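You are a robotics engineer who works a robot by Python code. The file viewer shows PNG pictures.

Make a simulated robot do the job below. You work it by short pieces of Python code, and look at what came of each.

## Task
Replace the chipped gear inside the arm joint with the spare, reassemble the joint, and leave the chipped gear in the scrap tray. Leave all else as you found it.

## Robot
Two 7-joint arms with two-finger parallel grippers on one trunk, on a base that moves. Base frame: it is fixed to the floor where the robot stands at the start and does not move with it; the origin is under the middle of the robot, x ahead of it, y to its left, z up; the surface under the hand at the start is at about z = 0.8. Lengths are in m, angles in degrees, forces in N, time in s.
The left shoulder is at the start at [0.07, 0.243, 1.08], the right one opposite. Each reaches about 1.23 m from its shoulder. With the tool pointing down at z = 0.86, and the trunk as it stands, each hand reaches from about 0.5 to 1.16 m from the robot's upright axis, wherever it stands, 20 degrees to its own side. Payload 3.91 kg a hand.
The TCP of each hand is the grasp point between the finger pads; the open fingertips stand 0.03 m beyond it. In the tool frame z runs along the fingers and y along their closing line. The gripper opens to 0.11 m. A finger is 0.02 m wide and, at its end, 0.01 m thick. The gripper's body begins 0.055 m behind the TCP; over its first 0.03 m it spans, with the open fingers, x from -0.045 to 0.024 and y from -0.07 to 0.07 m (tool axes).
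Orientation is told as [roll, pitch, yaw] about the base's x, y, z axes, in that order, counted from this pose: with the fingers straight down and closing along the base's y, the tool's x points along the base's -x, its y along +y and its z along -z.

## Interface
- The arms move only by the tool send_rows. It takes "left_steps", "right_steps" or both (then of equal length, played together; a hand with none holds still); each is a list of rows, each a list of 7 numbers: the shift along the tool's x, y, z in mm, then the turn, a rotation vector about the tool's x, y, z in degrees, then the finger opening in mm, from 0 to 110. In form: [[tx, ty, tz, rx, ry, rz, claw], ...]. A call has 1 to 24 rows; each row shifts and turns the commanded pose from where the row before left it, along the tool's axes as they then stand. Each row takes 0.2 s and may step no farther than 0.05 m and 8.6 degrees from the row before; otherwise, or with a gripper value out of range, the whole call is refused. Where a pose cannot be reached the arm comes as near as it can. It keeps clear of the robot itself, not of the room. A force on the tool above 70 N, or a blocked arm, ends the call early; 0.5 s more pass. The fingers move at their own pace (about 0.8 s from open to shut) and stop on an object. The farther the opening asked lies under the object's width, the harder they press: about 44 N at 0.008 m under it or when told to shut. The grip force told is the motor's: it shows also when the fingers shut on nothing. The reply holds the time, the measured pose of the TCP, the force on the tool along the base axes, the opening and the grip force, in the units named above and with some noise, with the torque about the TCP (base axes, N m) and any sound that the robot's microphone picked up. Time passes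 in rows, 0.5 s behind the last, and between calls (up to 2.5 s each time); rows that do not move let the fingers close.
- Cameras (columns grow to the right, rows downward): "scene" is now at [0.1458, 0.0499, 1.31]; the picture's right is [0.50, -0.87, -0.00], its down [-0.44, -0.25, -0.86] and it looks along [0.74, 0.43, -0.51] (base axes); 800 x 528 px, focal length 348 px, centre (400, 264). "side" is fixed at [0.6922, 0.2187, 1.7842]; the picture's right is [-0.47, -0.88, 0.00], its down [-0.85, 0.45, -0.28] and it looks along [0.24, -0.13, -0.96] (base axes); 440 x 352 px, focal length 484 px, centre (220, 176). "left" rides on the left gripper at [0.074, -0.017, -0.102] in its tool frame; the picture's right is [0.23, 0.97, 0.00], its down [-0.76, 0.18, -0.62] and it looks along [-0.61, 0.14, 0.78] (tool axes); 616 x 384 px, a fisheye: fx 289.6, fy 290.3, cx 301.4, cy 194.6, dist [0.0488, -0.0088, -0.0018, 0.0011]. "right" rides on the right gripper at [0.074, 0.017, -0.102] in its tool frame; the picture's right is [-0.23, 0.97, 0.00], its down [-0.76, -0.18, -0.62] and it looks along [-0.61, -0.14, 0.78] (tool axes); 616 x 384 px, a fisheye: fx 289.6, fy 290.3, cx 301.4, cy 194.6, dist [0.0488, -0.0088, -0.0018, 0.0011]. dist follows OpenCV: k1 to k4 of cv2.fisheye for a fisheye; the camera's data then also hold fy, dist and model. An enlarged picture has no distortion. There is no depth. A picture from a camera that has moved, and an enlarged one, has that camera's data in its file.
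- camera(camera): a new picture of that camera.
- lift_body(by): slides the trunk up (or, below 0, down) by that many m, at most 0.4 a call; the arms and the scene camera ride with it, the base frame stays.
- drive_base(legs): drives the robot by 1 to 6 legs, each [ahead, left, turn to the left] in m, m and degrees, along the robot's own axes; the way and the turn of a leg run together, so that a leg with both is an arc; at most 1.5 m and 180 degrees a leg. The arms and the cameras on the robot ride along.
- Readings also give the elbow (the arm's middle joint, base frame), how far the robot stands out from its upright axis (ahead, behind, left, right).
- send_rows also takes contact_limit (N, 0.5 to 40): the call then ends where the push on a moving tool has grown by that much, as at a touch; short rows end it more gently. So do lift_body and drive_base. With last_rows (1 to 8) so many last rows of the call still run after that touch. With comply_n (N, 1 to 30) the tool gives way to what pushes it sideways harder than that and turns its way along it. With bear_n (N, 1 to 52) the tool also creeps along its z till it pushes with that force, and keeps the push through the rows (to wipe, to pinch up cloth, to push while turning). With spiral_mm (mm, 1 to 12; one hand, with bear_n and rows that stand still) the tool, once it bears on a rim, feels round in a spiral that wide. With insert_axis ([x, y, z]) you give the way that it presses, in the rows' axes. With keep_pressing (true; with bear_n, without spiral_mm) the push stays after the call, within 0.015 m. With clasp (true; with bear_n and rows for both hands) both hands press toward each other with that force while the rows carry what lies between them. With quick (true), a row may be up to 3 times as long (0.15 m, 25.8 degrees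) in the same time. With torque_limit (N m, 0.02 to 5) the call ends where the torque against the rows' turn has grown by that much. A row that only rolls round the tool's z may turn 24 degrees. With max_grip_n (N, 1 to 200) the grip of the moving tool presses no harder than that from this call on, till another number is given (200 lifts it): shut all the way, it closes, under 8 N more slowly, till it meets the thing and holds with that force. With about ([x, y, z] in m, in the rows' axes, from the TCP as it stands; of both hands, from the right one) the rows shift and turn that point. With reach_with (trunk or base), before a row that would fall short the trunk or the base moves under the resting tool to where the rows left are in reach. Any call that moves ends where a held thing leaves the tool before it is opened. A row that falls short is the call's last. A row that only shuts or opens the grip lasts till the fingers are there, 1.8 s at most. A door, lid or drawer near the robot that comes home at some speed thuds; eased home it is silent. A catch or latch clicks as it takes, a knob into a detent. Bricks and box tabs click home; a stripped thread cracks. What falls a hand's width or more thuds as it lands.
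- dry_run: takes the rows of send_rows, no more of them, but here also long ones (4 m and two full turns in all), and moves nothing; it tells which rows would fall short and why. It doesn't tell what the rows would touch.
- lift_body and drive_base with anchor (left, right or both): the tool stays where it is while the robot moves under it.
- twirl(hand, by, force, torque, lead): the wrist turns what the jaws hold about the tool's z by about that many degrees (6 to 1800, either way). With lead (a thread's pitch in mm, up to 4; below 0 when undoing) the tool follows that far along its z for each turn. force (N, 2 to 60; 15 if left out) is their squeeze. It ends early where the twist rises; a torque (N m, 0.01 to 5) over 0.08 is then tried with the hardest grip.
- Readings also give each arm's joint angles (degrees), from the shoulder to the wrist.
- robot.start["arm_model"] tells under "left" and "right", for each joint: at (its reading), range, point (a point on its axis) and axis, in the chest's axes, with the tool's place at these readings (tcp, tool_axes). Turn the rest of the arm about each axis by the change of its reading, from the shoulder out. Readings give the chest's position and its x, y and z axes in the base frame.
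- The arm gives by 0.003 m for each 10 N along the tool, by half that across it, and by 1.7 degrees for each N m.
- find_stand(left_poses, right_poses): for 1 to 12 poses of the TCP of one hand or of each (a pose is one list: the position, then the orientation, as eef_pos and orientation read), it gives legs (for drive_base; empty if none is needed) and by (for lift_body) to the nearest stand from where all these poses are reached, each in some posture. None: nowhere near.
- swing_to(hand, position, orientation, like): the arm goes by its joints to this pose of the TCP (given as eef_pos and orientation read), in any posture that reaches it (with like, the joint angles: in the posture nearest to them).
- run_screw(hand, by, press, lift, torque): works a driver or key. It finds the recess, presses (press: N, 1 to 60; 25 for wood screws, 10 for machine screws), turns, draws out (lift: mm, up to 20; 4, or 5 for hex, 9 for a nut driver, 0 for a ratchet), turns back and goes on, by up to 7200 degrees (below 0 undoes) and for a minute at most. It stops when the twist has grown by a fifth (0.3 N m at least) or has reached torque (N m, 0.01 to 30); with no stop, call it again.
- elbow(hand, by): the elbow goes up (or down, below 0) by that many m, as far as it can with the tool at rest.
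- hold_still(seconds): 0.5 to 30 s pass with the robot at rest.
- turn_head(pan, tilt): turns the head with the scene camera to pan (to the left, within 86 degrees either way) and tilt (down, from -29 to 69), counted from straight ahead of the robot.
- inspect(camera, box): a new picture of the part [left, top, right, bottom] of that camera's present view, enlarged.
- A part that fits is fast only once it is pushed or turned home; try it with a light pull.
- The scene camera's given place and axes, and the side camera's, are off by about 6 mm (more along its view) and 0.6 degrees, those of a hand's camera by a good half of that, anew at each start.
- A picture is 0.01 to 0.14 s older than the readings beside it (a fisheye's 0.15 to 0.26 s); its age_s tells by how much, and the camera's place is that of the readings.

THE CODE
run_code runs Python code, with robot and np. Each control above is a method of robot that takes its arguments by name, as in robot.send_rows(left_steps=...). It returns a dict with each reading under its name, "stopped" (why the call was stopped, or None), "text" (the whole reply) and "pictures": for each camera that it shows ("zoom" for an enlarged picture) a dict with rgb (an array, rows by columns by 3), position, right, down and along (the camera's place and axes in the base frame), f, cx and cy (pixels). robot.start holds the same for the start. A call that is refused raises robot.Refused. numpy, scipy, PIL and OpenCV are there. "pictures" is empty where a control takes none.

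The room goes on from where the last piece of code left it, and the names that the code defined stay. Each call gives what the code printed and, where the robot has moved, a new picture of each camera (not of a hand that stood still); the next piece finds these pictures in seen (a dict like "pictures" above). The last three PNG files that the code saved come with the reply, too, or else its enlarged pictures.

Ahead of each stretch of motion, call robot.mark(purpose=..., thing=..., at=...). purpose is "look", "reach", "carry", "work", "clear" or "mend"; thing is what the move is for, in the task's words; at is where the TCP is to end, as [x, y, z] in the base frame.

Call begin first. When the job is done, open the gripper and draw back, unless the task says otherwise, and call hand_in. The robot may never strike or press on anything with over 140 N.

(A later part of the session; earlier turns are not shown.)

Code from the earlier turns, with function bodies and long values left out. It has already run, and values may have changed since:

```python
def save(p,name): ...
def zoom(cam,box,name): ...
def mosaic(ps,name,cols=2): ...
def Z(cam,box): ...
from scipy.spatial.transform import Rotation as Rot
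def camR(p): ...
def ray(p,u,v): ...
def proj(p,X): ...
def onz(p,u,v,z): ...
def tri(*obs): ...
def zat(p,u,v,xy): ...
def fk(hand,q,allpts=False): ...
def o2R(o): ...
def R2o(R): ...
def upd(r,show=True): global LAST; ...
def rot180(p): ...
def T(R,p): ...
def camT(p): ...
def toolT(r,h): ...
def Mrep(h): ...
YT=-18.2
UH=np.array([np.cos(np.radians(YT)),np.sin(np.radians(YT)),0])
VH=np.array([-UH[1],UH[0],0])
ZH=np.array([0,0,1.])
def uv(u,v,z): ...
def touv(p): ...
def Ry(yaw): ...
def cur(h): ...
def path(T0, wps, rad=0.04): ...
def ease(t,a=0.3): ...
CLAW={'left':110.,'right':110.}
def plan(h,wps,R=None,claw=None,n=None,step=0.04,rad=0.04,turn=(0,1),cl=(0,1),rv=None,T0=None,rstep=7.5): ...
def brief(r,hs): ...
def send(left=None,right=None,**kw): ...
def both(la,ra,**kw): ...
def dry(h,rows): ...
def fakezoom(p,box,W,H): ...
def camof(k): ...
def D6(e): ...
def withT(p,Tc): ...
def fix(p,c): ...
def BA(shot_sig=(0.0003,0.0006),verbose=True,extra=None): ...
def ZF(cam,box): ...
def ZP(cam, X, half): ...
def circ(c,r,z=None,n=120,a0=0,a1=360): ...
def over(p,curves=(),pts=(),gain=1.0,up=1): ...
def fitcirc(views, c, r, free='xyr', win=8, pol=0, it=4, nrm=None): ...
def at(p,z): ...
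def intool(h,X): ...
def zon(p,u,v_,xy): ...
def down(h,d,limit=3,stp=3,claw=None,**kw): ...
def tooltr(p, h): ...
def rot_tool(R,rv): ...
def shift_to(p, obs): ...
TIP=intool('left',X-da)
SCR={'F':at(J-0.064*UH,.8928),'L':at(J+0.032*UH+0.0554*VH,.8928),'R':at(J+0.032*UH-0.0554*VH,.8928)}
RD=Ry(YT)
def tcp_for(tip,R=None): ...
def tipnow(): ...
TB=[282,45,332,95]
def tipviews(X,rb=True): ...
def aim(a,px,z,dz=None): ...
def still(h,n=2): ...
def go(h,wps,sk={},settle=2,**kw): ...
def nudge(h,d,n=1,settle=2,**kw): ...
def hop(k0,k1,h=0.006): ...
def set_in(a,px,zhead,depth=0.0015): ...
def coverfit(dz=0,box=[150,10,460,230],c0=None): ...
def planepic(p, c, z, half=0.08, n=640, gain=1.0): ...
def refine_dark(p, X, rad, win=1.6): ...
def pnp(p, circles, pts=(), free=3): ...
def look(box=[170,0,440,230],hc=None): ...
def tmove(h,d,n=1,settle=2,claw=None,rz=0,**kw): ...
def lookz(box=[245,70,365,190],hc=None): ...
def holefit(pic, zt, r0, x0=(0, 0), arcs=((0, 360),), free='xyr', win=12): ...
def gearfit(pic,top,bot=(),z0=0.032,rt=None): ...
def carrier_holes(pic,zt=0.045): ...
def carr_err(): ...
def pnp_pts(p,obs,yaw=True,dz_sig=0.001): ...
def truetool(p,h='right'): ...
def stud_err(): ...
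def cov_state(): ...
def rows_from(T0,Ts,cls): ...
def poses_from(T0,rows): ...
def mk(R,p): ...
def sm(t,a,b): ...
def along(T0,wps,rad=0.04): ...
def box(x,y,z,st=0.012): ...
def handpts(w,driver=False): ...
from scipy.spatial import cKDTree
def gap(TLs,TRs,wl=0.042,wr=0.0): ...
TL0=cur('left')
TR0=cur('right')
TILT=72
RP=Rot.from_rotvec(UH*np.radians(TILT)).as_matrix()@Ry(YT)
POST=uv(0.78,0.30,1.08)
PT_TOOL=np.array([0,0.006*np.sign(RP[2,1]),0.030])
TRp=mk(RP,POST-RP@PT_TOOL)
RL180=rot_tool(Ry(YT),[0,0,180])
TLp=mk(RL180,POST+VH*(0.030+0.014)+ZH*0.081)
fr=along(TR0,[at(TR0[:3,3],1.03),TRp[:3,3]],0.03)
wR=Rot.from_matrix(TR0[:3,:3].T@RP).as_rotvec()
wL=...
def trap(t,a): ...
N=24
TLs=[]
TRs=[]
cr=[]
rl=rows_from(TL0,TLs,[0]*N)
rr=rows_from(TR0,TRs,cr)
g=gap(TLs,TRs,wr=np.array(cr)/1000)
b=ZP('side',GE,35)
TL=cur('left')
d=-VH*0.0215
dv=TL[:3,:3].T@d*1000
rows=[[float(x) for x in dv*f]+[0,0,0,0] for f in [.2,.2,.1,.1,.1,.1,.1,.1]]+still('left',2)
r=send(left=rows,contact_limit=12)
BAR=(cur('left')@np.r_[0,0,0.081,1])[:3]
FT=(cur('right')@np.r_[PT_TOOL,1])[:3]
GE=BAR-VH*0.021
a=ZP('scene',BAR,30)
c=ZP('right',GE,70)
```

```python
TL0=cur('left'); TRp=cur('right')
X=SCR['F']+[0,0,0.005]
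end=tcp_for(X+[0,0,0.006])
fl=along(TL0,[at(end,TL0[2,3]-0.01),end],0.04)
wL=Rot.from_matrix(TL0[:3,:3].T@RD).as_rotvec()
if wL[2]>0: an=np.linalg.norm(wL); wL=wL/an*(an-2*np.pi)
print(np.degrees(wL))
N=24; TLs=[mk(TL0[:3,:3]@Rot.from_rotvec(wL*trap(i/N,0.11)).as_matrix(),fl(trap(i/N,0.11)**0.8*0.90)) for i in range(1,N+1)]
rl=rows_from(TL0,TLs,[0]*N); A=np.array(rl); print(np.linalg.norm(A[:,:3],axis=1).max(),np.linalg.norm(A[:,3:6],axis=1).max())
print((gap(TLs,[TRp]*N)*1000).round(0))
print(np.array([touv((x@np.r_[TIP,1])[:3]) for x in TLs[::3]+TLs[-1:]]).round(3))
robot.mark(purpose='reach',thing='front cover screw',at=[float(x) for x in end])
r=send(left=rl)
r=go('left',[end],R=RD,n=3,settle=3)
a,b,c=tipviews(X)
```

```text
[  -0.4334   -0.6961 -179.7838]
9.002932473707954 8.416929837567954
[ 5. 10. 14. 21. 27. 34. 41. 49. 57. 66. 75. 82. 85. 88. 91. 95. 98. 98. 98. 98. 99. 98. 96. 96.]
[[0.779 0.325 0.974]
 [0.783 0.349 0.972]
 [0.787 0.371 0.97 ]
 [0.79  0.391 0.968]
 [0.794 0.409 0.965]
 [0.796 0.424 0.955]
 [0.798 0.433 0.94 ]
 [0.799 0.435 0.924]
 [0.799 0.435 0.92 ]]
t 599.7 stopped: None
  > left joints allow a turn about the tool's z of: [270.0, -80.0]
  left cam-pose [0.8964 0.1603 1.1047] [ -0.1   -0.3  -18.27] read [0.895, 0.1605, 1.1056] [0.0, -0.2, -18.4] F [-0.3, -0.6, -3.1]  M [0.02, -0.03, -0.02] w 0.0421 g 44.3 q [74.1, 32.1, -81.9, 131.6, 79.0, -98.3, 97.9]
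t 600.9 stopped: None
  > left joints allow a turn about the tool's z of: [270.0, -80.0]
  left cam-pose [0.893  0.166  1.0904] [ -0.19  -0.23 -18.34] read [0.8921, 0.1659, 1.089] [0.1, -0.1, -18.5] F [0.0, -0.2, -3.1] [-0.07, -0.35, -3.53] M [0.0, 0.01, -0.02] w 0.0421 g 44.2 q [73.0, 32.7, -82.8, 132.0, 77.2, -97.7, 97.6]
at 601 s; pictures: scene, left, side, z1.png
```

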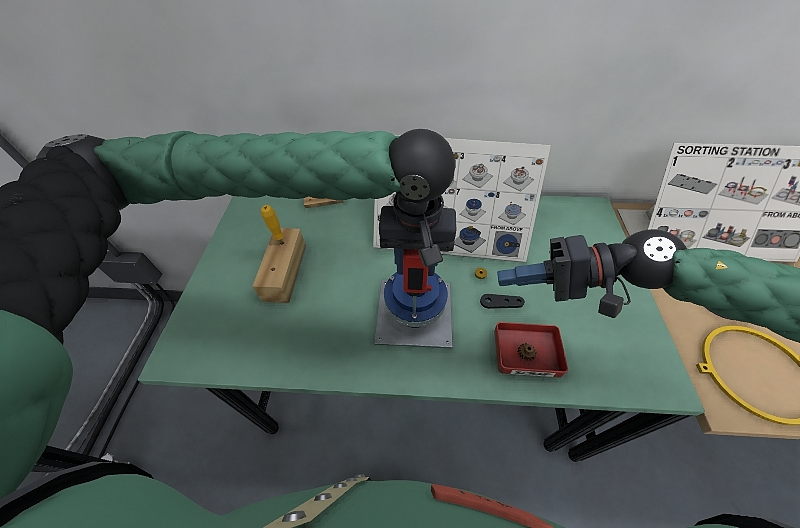

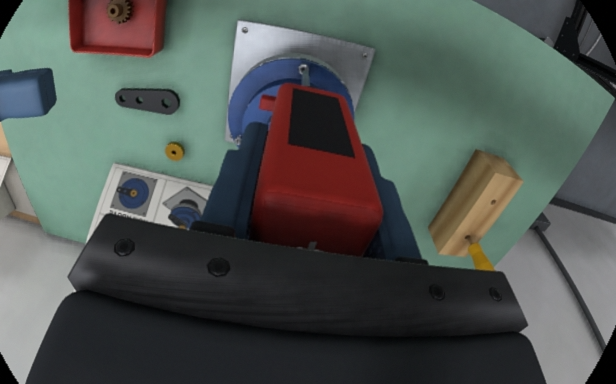

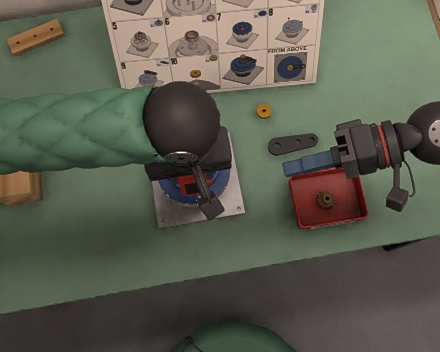

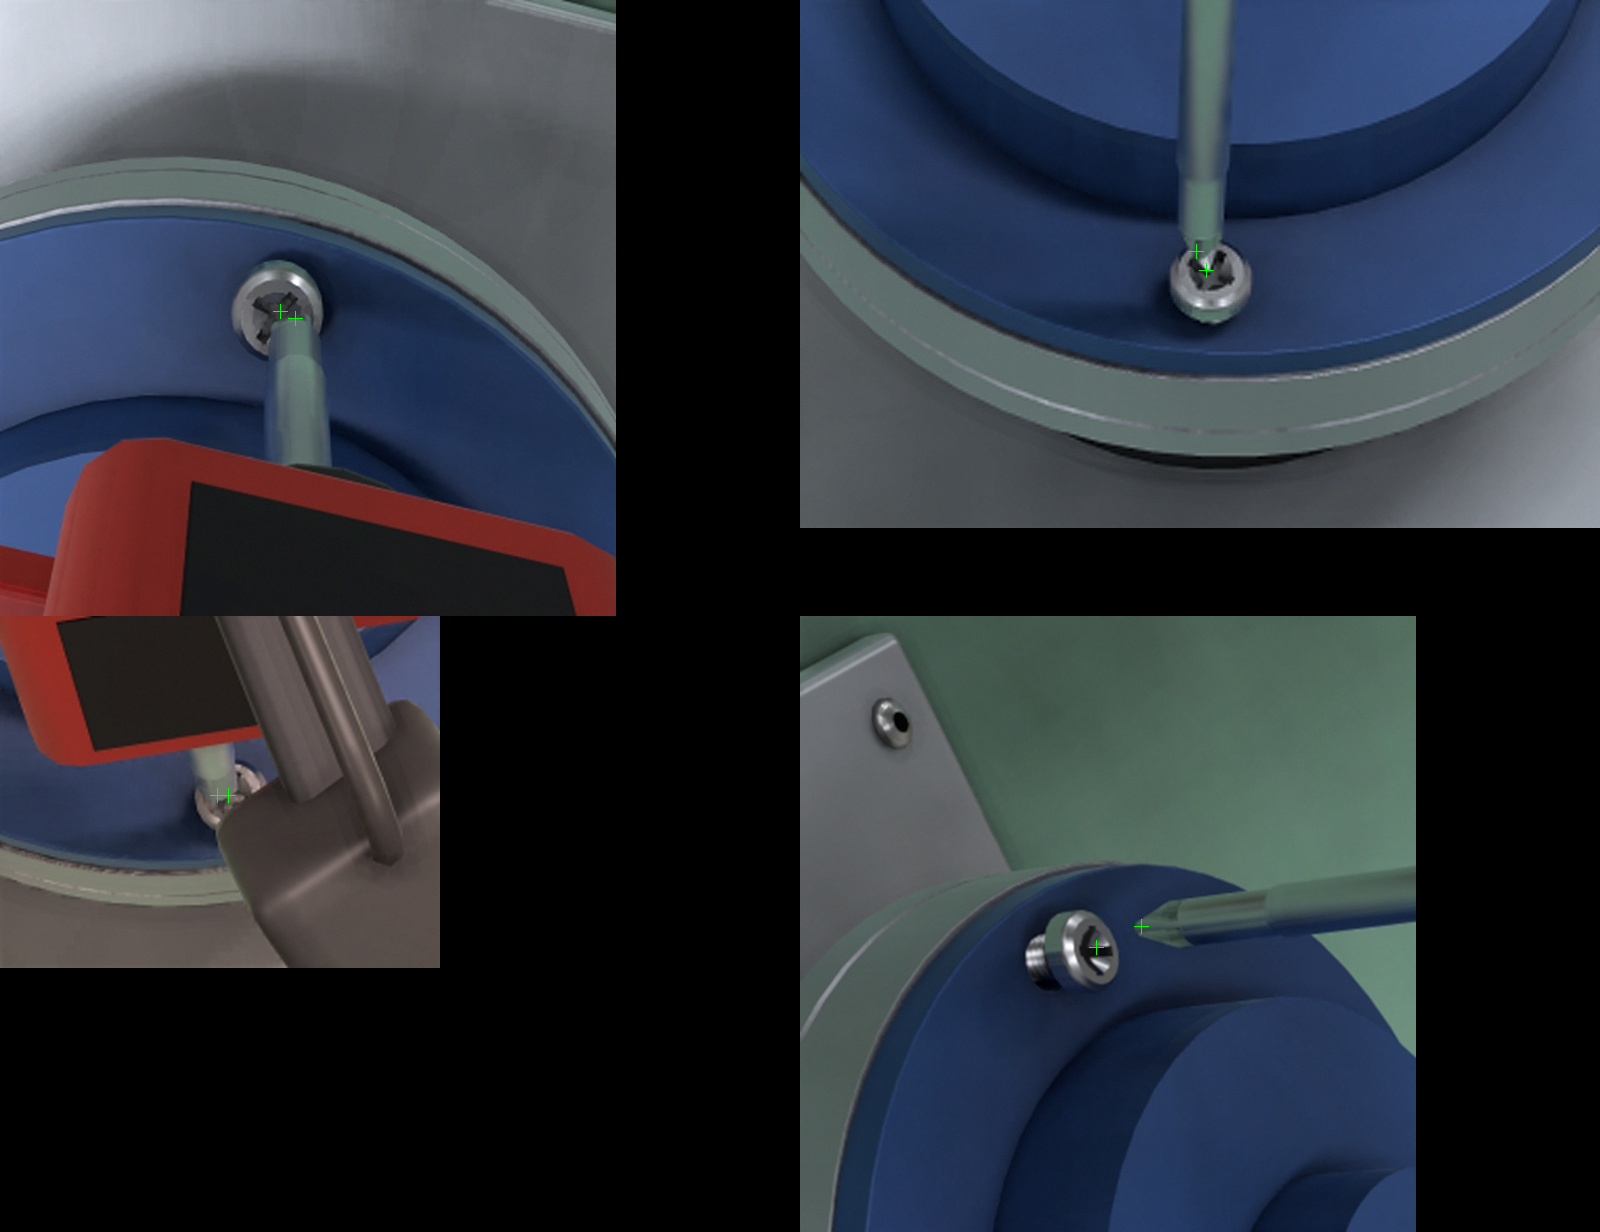

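```python
robot.mark(purpose='work',thing='front cover screw',at=[float(x) for x in tcp_for(SCR['F'])])
d=aim(a,(279,314),0.8978); dv=cur('left')[:3,:3].T@d*1000*0.8; H=(tipnow()[2]-0.8978+0.0015)*1000; n=5
r=send(left=[[float(dv[0]),float(dv[1]),0.5,0,0,0,0]]+[[0,0,(H-0.5)/n,0,0,0,0]]*n+still('left',1))
print(tipnow())
a,b,c=tipviews(X)
```

```text
aim error mm (uv) [ 1.889  -1.476  -7.5978]
t 602.4 stopped: None
  > left joints allow a turn about the tool's z of: [270.0, -80.0]
  left cam-pose [0.8955 0.1644 1.0813] [ -0.15  -0.25 -18.43] read [0.8942, 0.1647, 1.0811] [0.0, -0.1, -18.5] F [-0.7, -0.7, -2.0]  M [-0.08, 0.07, -0.04] w 0.0421 g 44.0 q [72.4, 32.7, -83.2, 131.6, 76.3, -97.3, 97.2]
[0.8961 0.164  0.8962]
at 602 s; pictures: scene, left, side, z1.png
```

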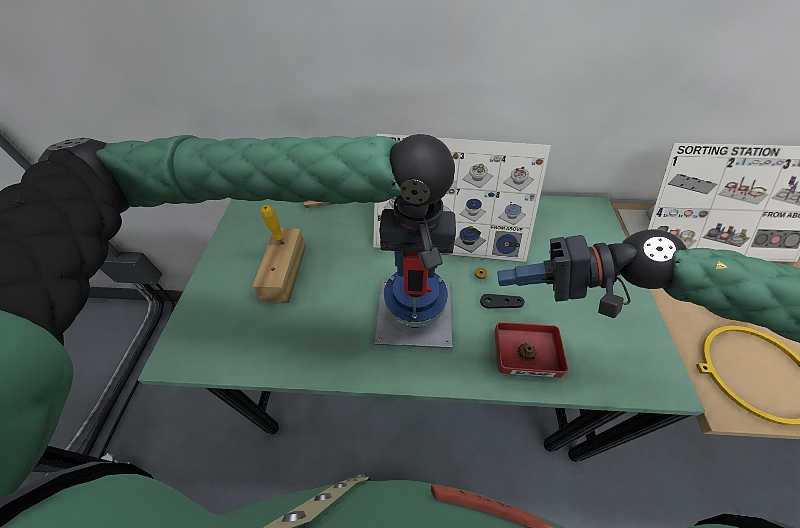

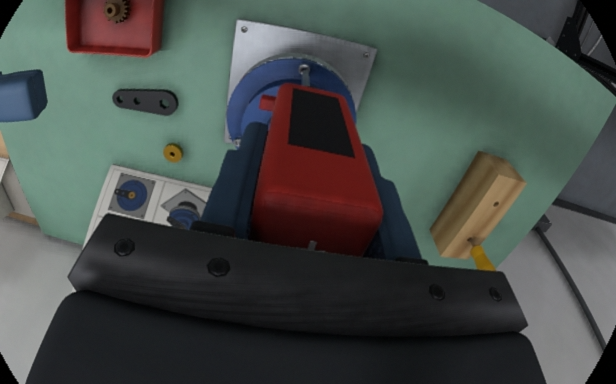

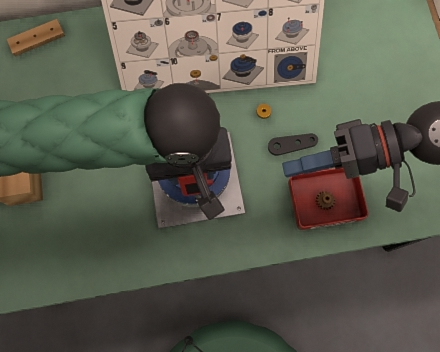

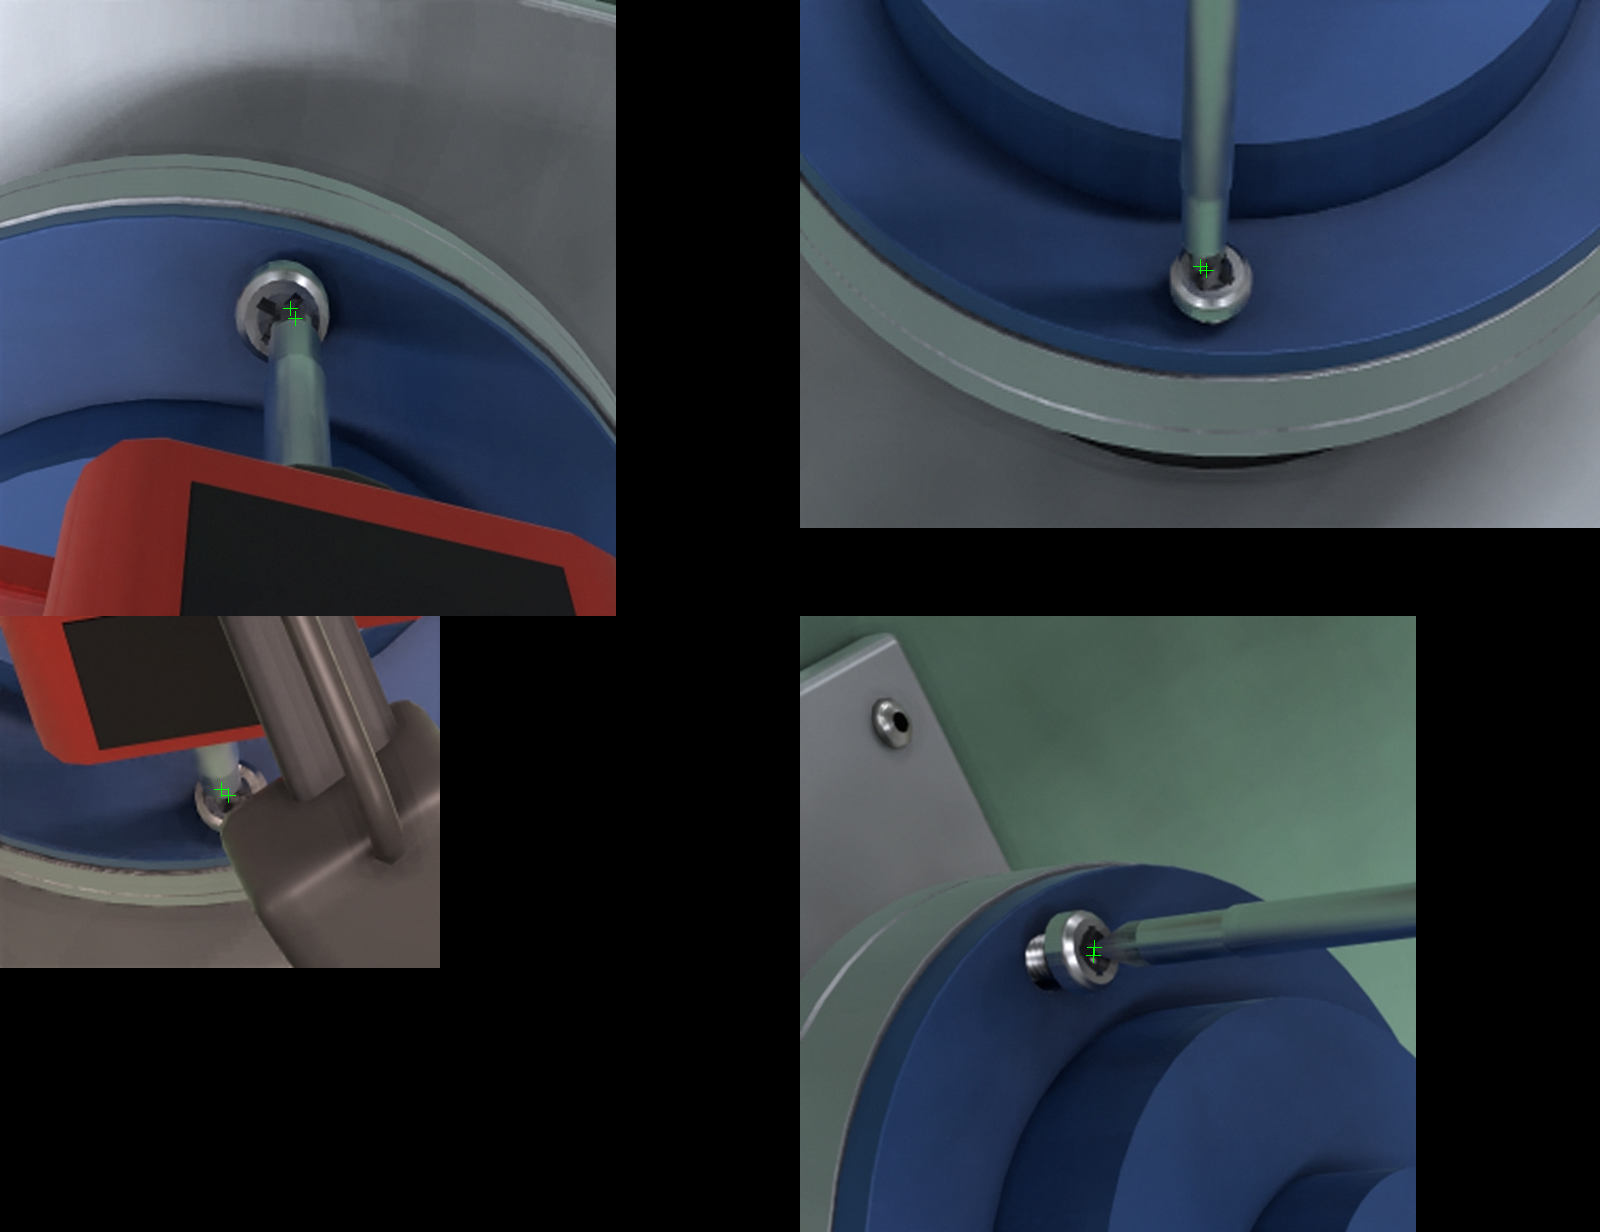

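```python
d=aim(a,(285,314),0.8978); dv=cur('left')[:3,:3].T@d*1000*0.7
r=send(left=[[float(dv[0]),float(dv[1]),0.8,0,0,0,0]]+still('left',23),bear_n=18)
print(tipnow())
a,b,c=tipviews(X)
```

```text
aim error mm (uv) [-0.6225 -1.331   1.5665]
t 607.4 stopped: None
  > left joints allow a turn about the tool's z of: [270.0, -80.0]
  left cam-pose [0.8951 0.1629 1.075 ] [ -0.2   -0.01 -18.24] read [0.8946, 0.1633, 1.0743] [-0.1, -0.1, -18.2] F [-1.0, 0.8, 13.7] [-0.21, 0.48, 13.37] M [0.02, 0.01, 0.32] w 0.042 g 44.3 q [71.8, 32.6, -83.6, 131.0, 75.8, -97.1, 97.0]
[0.8954 0.1625 0.8896]
at 616 s; pictures: scene, left, side, z1.png
```

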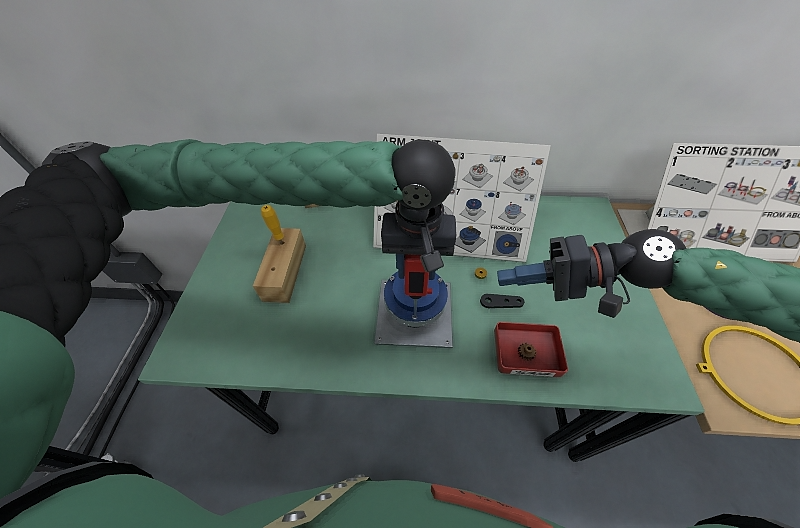

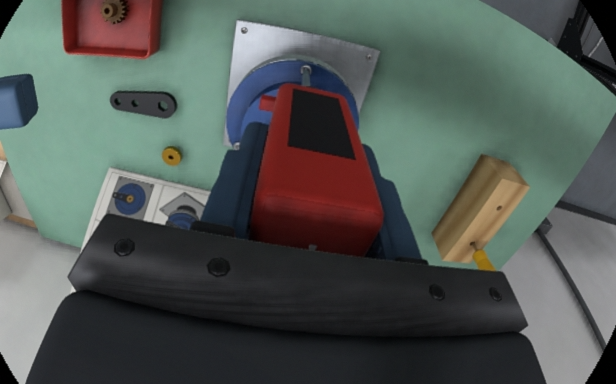

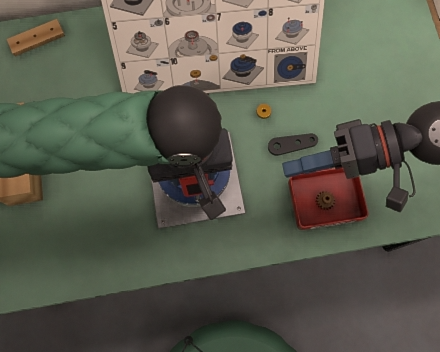

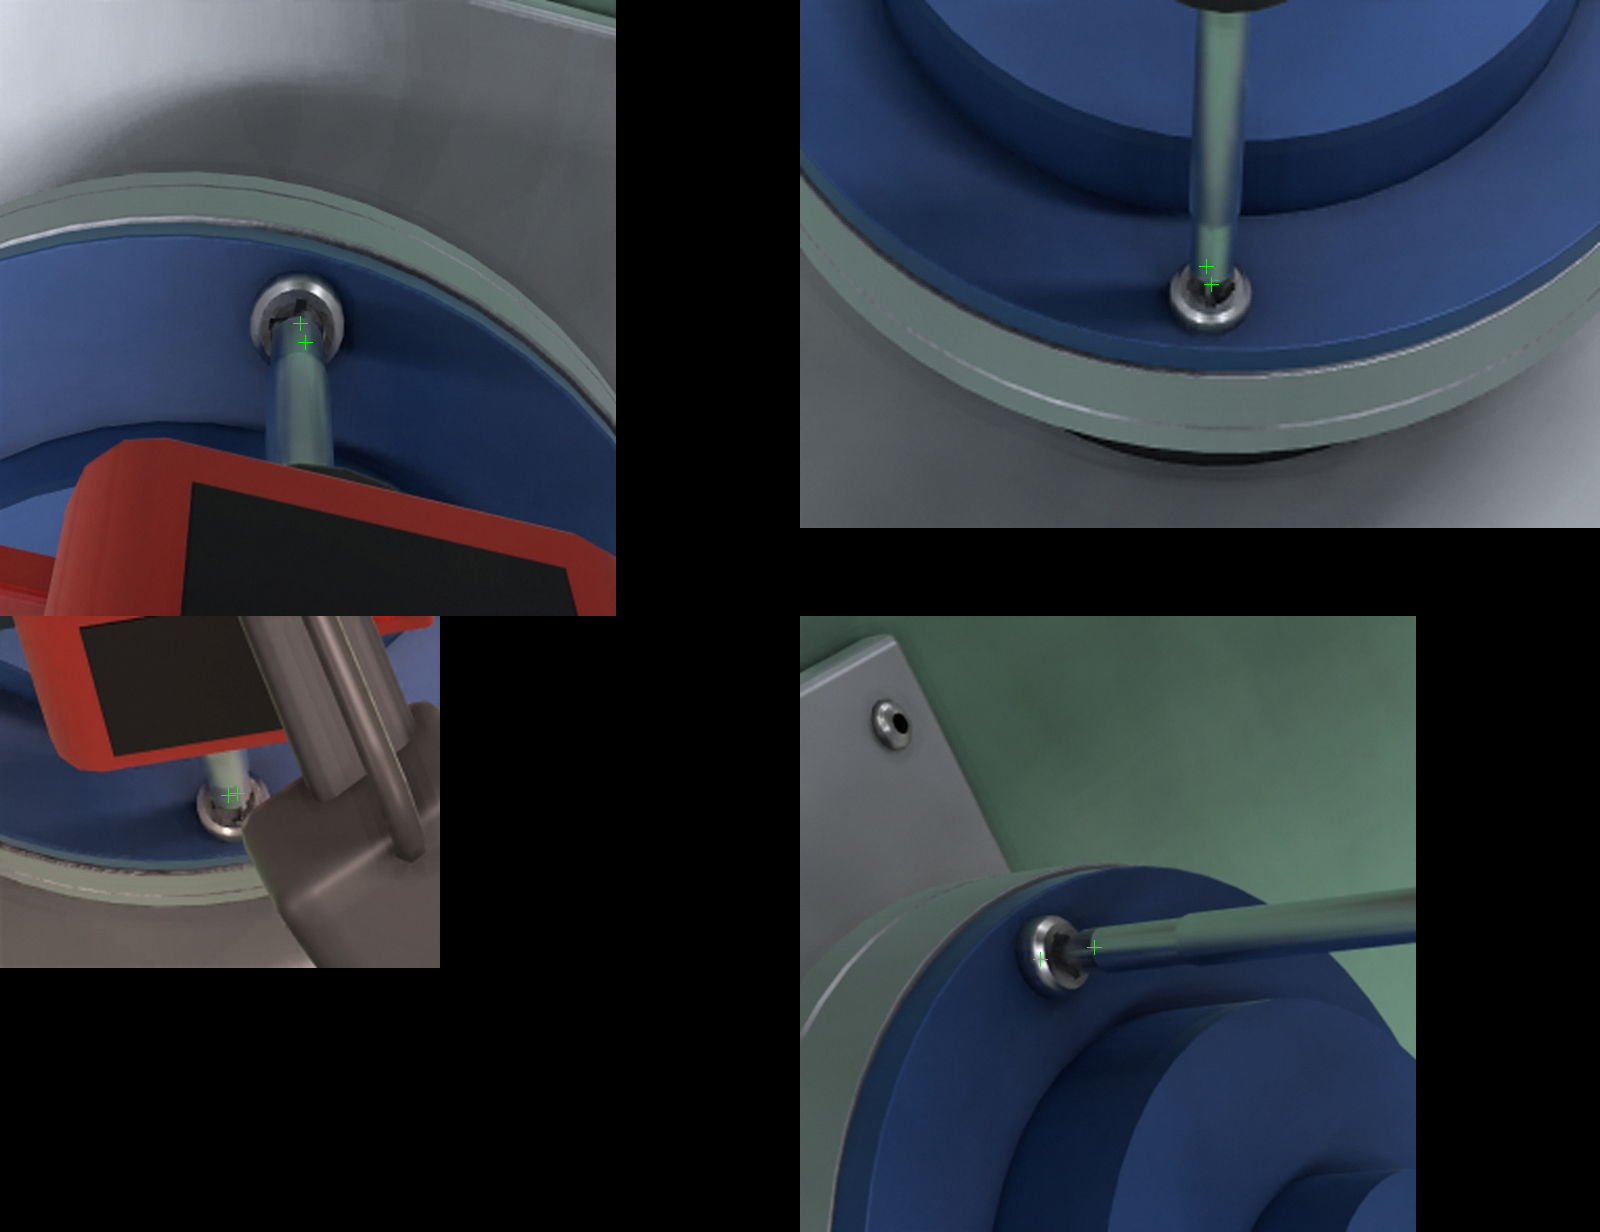

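```python
r=upd(robot.hold_still(seconds=0.5))
a2=ZF('left',TB); mosaic([over(a,gain=1.3),over(a2,gain=1.3)],'z1.png',2)
```

```text
time: 618.3
left_eef_pos: [0.8946, 0.1627, 1.0731]
left_orientation: [-0.2, 0.1, -18.5]
left_contact_force: [1.3, -1.8, 17.7]
left_mean force: [0.69, 0.05, 13.64]
left_moment: [-0.43, -0.33, 0.12]
left_width: 0.042
left_gripper_force: 44.0
left_joint angles: [71.7, 32.6, -83.7, 131.0, 75.5, -97.0, 96.8]
left_elbow: [1.066, 0.6314, 1.2136]
right_eef_pos: [0.823, 0.0144, 1.0835]
right_orientation: [71.6, -0.1, -18.6]
right_contact_force: [0.1, 1.1, -0.5]
right_mean force: [0.1, -0.07, 0.33]
right_moment: [-0.01, -0.02, 0.01]
right_width: 0.0001
right_gripper_force: 33.6
right_joint angles: [40.5, 73.1, -65.1, 134.5, -50.0, 31.4, -162.9]
right_elbow: [0.3643, -0.4501, 1.2234]
trunk travel left (down, up): [-0.804, 0.136]
robot x, y, heading: [0.4124, 0.3243, -18.5]
stands out: [0.618, 0.27, 0.58, 0.84]
chest position: [0.4189, 0.3168, 1.3576]
chest axes: [[0.9477, -0.319, -0.0067], [0.319, 0.9477, 0.0023], [0.0056, -0.0043, 1.0]]
head pan, tilt: [4.1, 51.9]
at 619 s; pictures: scene, side, z1.png
```

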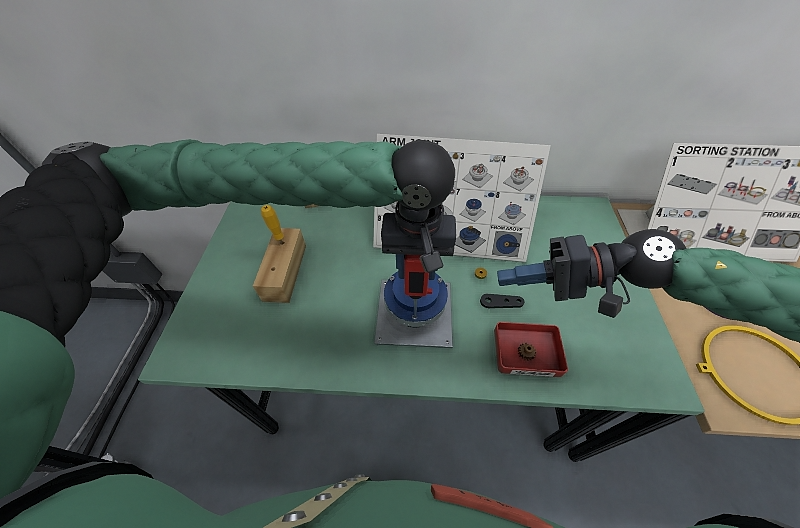

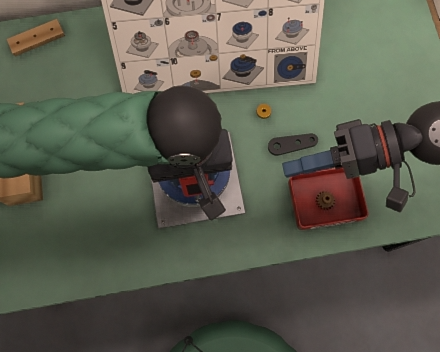

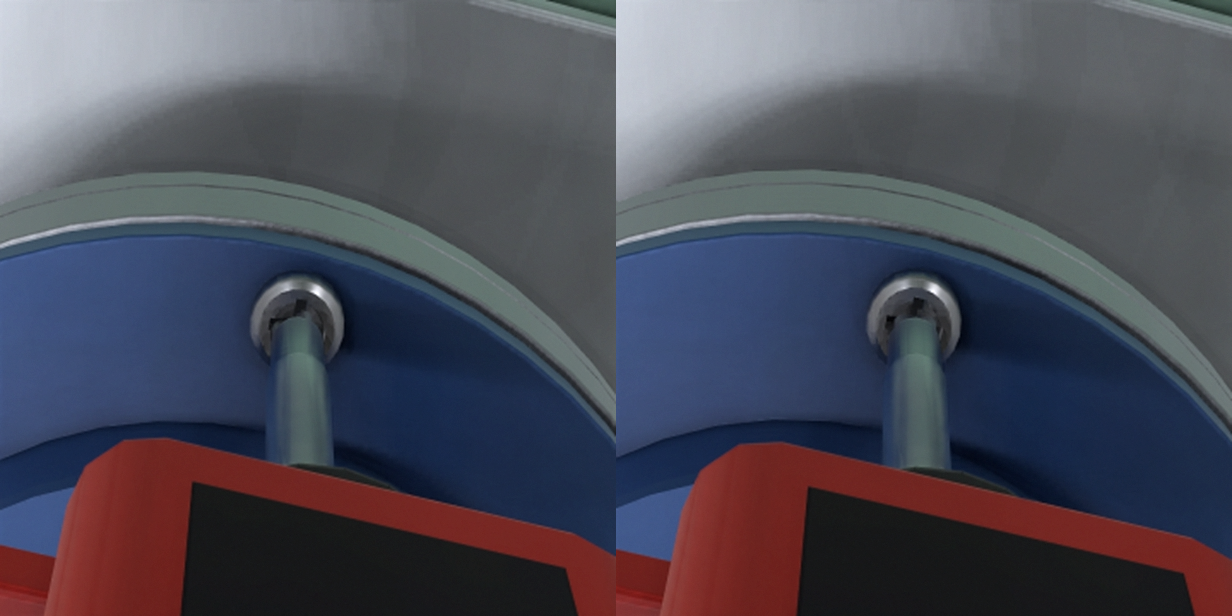

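```python
X=SCR['L']+[0,0,0.005]
robot.mark(purpose='reach',thing='left cover screw',at=[float(x) for x in tcp_for(X+[0,0,.006])])
r=hop('F','L',0.011)
a,b,c=tipviews(X)
f1=ZP('right',SCR['F'],16); f2=ZP('scene',SCR['F'],10); mosaic([over(f1,gain=1.3),over(f2,gain=1.3)],'z2.png',2)
```

```text
t 624.5 stopped: None
  > left joints allow a turn about the tool's z of: [250.0, -90.0]
  left cam-pose [1.0025 0.1885 1.0856] [ -0.23  -0.03 -18.37] read [1.0022, 0.1892, 1.0857] [-0.1, 0.2, -18.5] F [0.3, -0.5, -3.2] [-0.02, -0.17, -3.16] M [-0.02, 0.02, -0.01] w 0.0418 g 43.6 q [73.7, 38.8, -80.9, 123.6, 78.4, -95.6, 83.3]
at 625 s; pictures: scene, left, side, z1.png, z2.png
```

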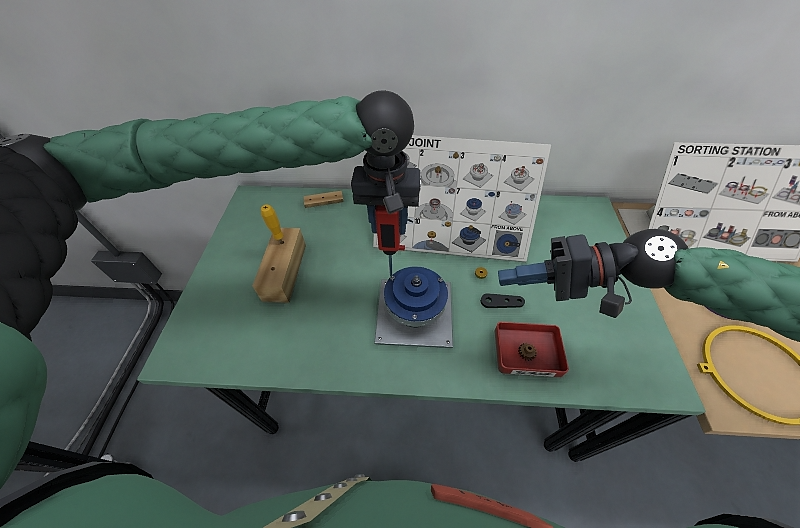

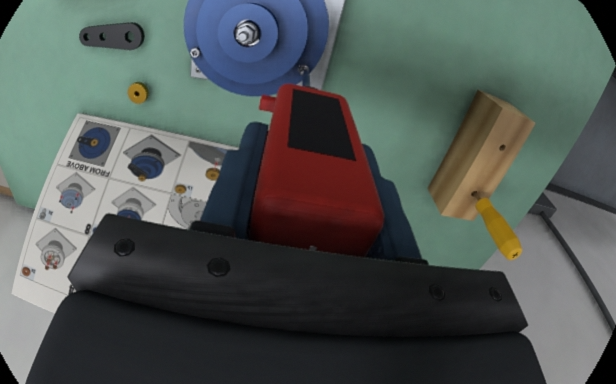

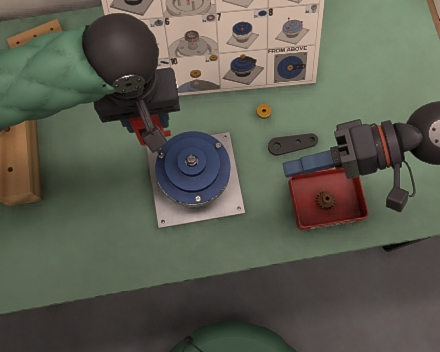

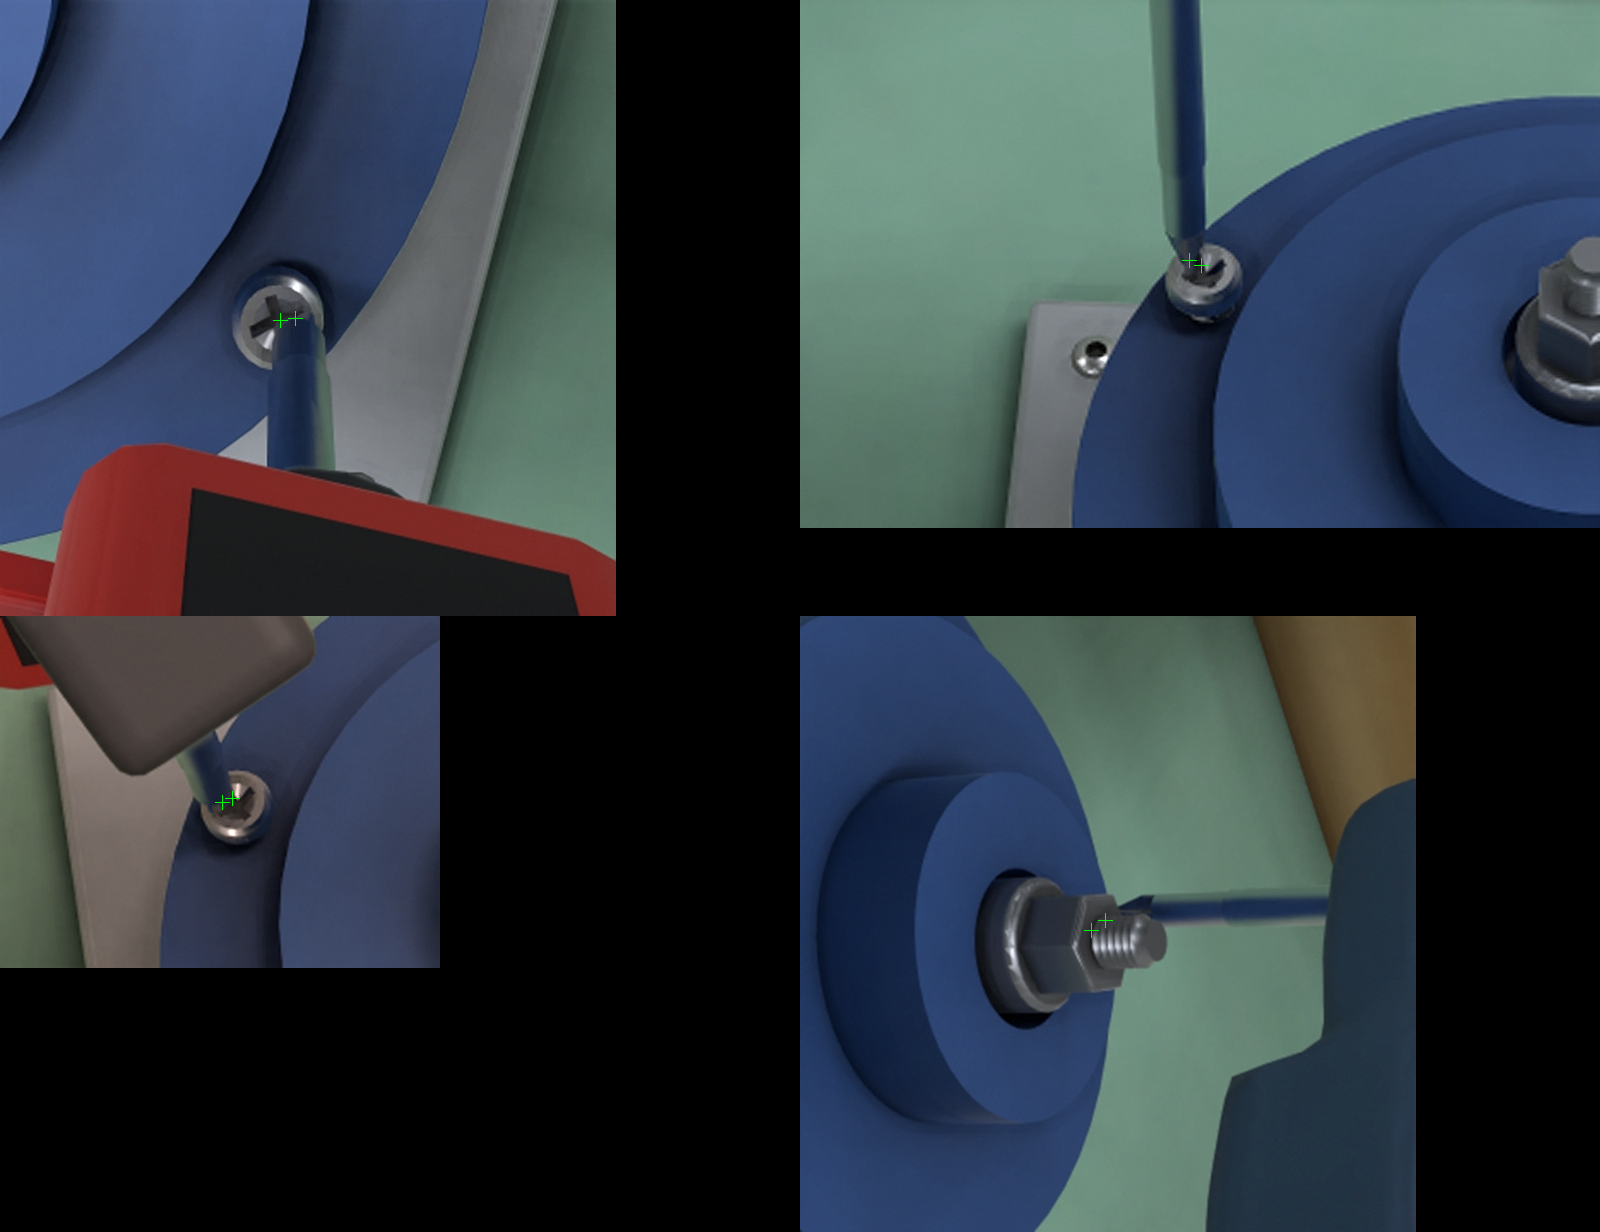

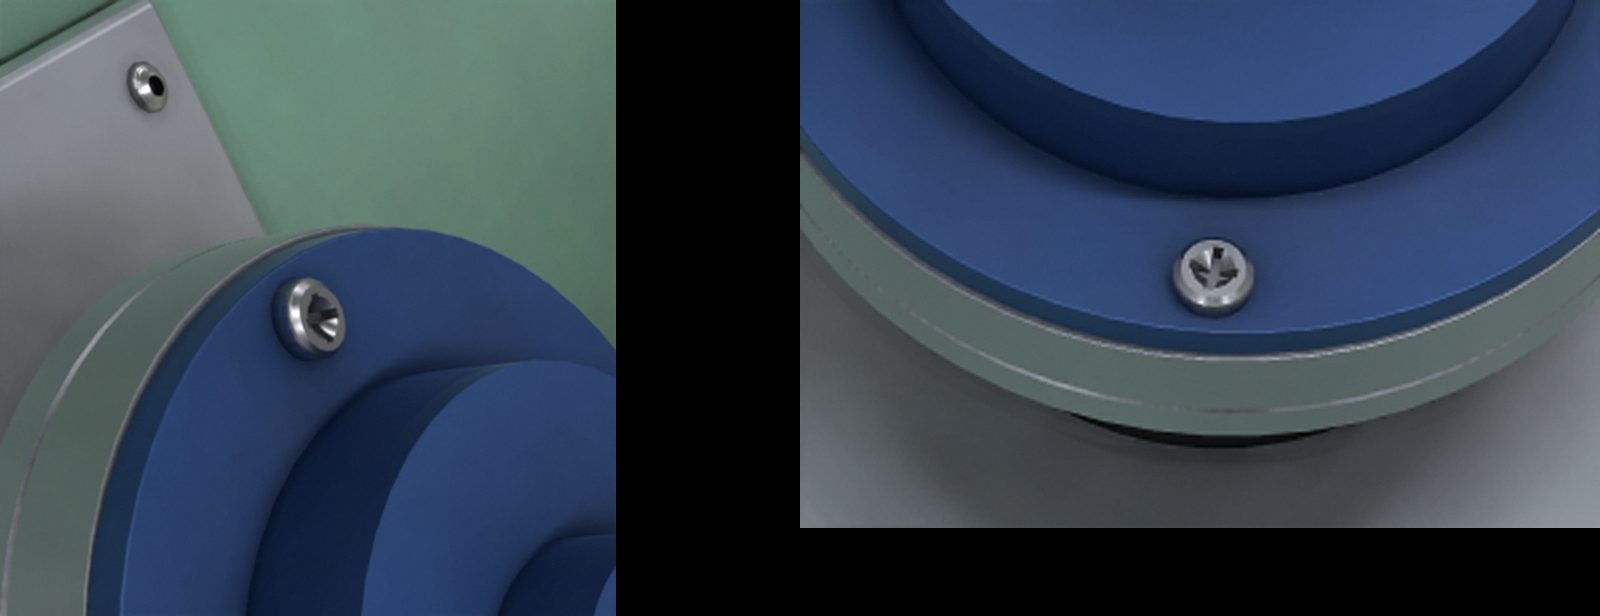

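```python
def drive(a,px,press=22,corr=(0,0)):
    d=aim(a,px,0.8978); dv=cur('left')[:3,:3].T@d*1000*0.9; H=(tipnow()[2]-0.8978+0.0025)*1000; n=4
    r=send(left=[[float(dv[0]+corr[0]),float(dv[1]+corr[1]),0.5,0,0,0,0]]+[[0,0,(H-0.5)/n,0,0,0,0]]*n)
    log=[]; hits=0
    for k,n in enumerate([12]+[2]*10):
        r=upd(robot.send_rows(left_steps=still('left',n),bear_n=press,keep_pressing=True),False)
        ex=[l for l in r['text'].split('\n') if 'heard' in l or 'stop' in l]
        print(r['time'],r['stopped'],r['left_eef_pos'],r['left_contact_force'],r['left_moment'],ex)
        if abs(r['left_moment'][2])>0.2: hits+=1
        if hits>=2 or r['stopped'] or (hits and r['left_eef_pos'][2]<1.0755): break
    return r
robot.mark(purpose='work',thing='left cover screw',at=[float(x) for x in tcp_for(SCR['L'])])
r=drive(a,(276,323))
r=upd(robot.send_rows(left_steps=[[0,0,-4,0,0,0,0],[0,0,-7,0,0,0,0],[0,0,-7,0,0,0,0]]),False); brief(r,['left'])
a,b,c=tipviews(SCR['L'])
```

```text
aim error mm (uv) [ 1.6769 -1.884  -2.7255]
t 626.0 stopped: None
  > left joints allow a turn about the tool's z of: [250.0, -90.0]
  left cam-pose [1.0043 0.1852 1.0812] [ -0.23   0.1  -18.43] read [1.0032, 0.1872, 1.0809] [-0.1, 0.2, -18.5] F [0.1, 1.3, -2.4]  M [-0.02, 0.0, 0.01] w 0.0418 g 43.7 q [73.3, 38.6, -81.1, 123.3, 78.0, -95.4, 83.2]
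628.8 None [1.0021, 0.1857, 1.0727] [0.1, 1.2, 14.1] [0.2, 0.01, -0.03] []
629.9 None [1.0018, 0.1853, 1.0726] [0.0, 1.0, 18.5] [0.04, -0.1, 0.06] []
631.0 None [1.0021, 0.186, 1.0727] [1.5, 0.7, 19.2] [0.08, -0.05, 0.23] []
t 632.6 stopped: None
  > left joints allow a turn about the tool's z of: [250.0, -90.0]
  left cam-pose [1.003  0.1861 1.0827] [  0.04  -0.02 -18.35] read [1.0014, 0.1851, 1.0823] [0.0, 0.2, -18.4] F [0.0, -0.4, -2.3]  M [-0.01, -0.03, -0.01] w 0.0419 g 43.7 q [73.3, 38.4, -80.9, 123.2, 77.9, -95.8, 83.4]
at 633 s; pictures: scene, left, side, z1.png
```

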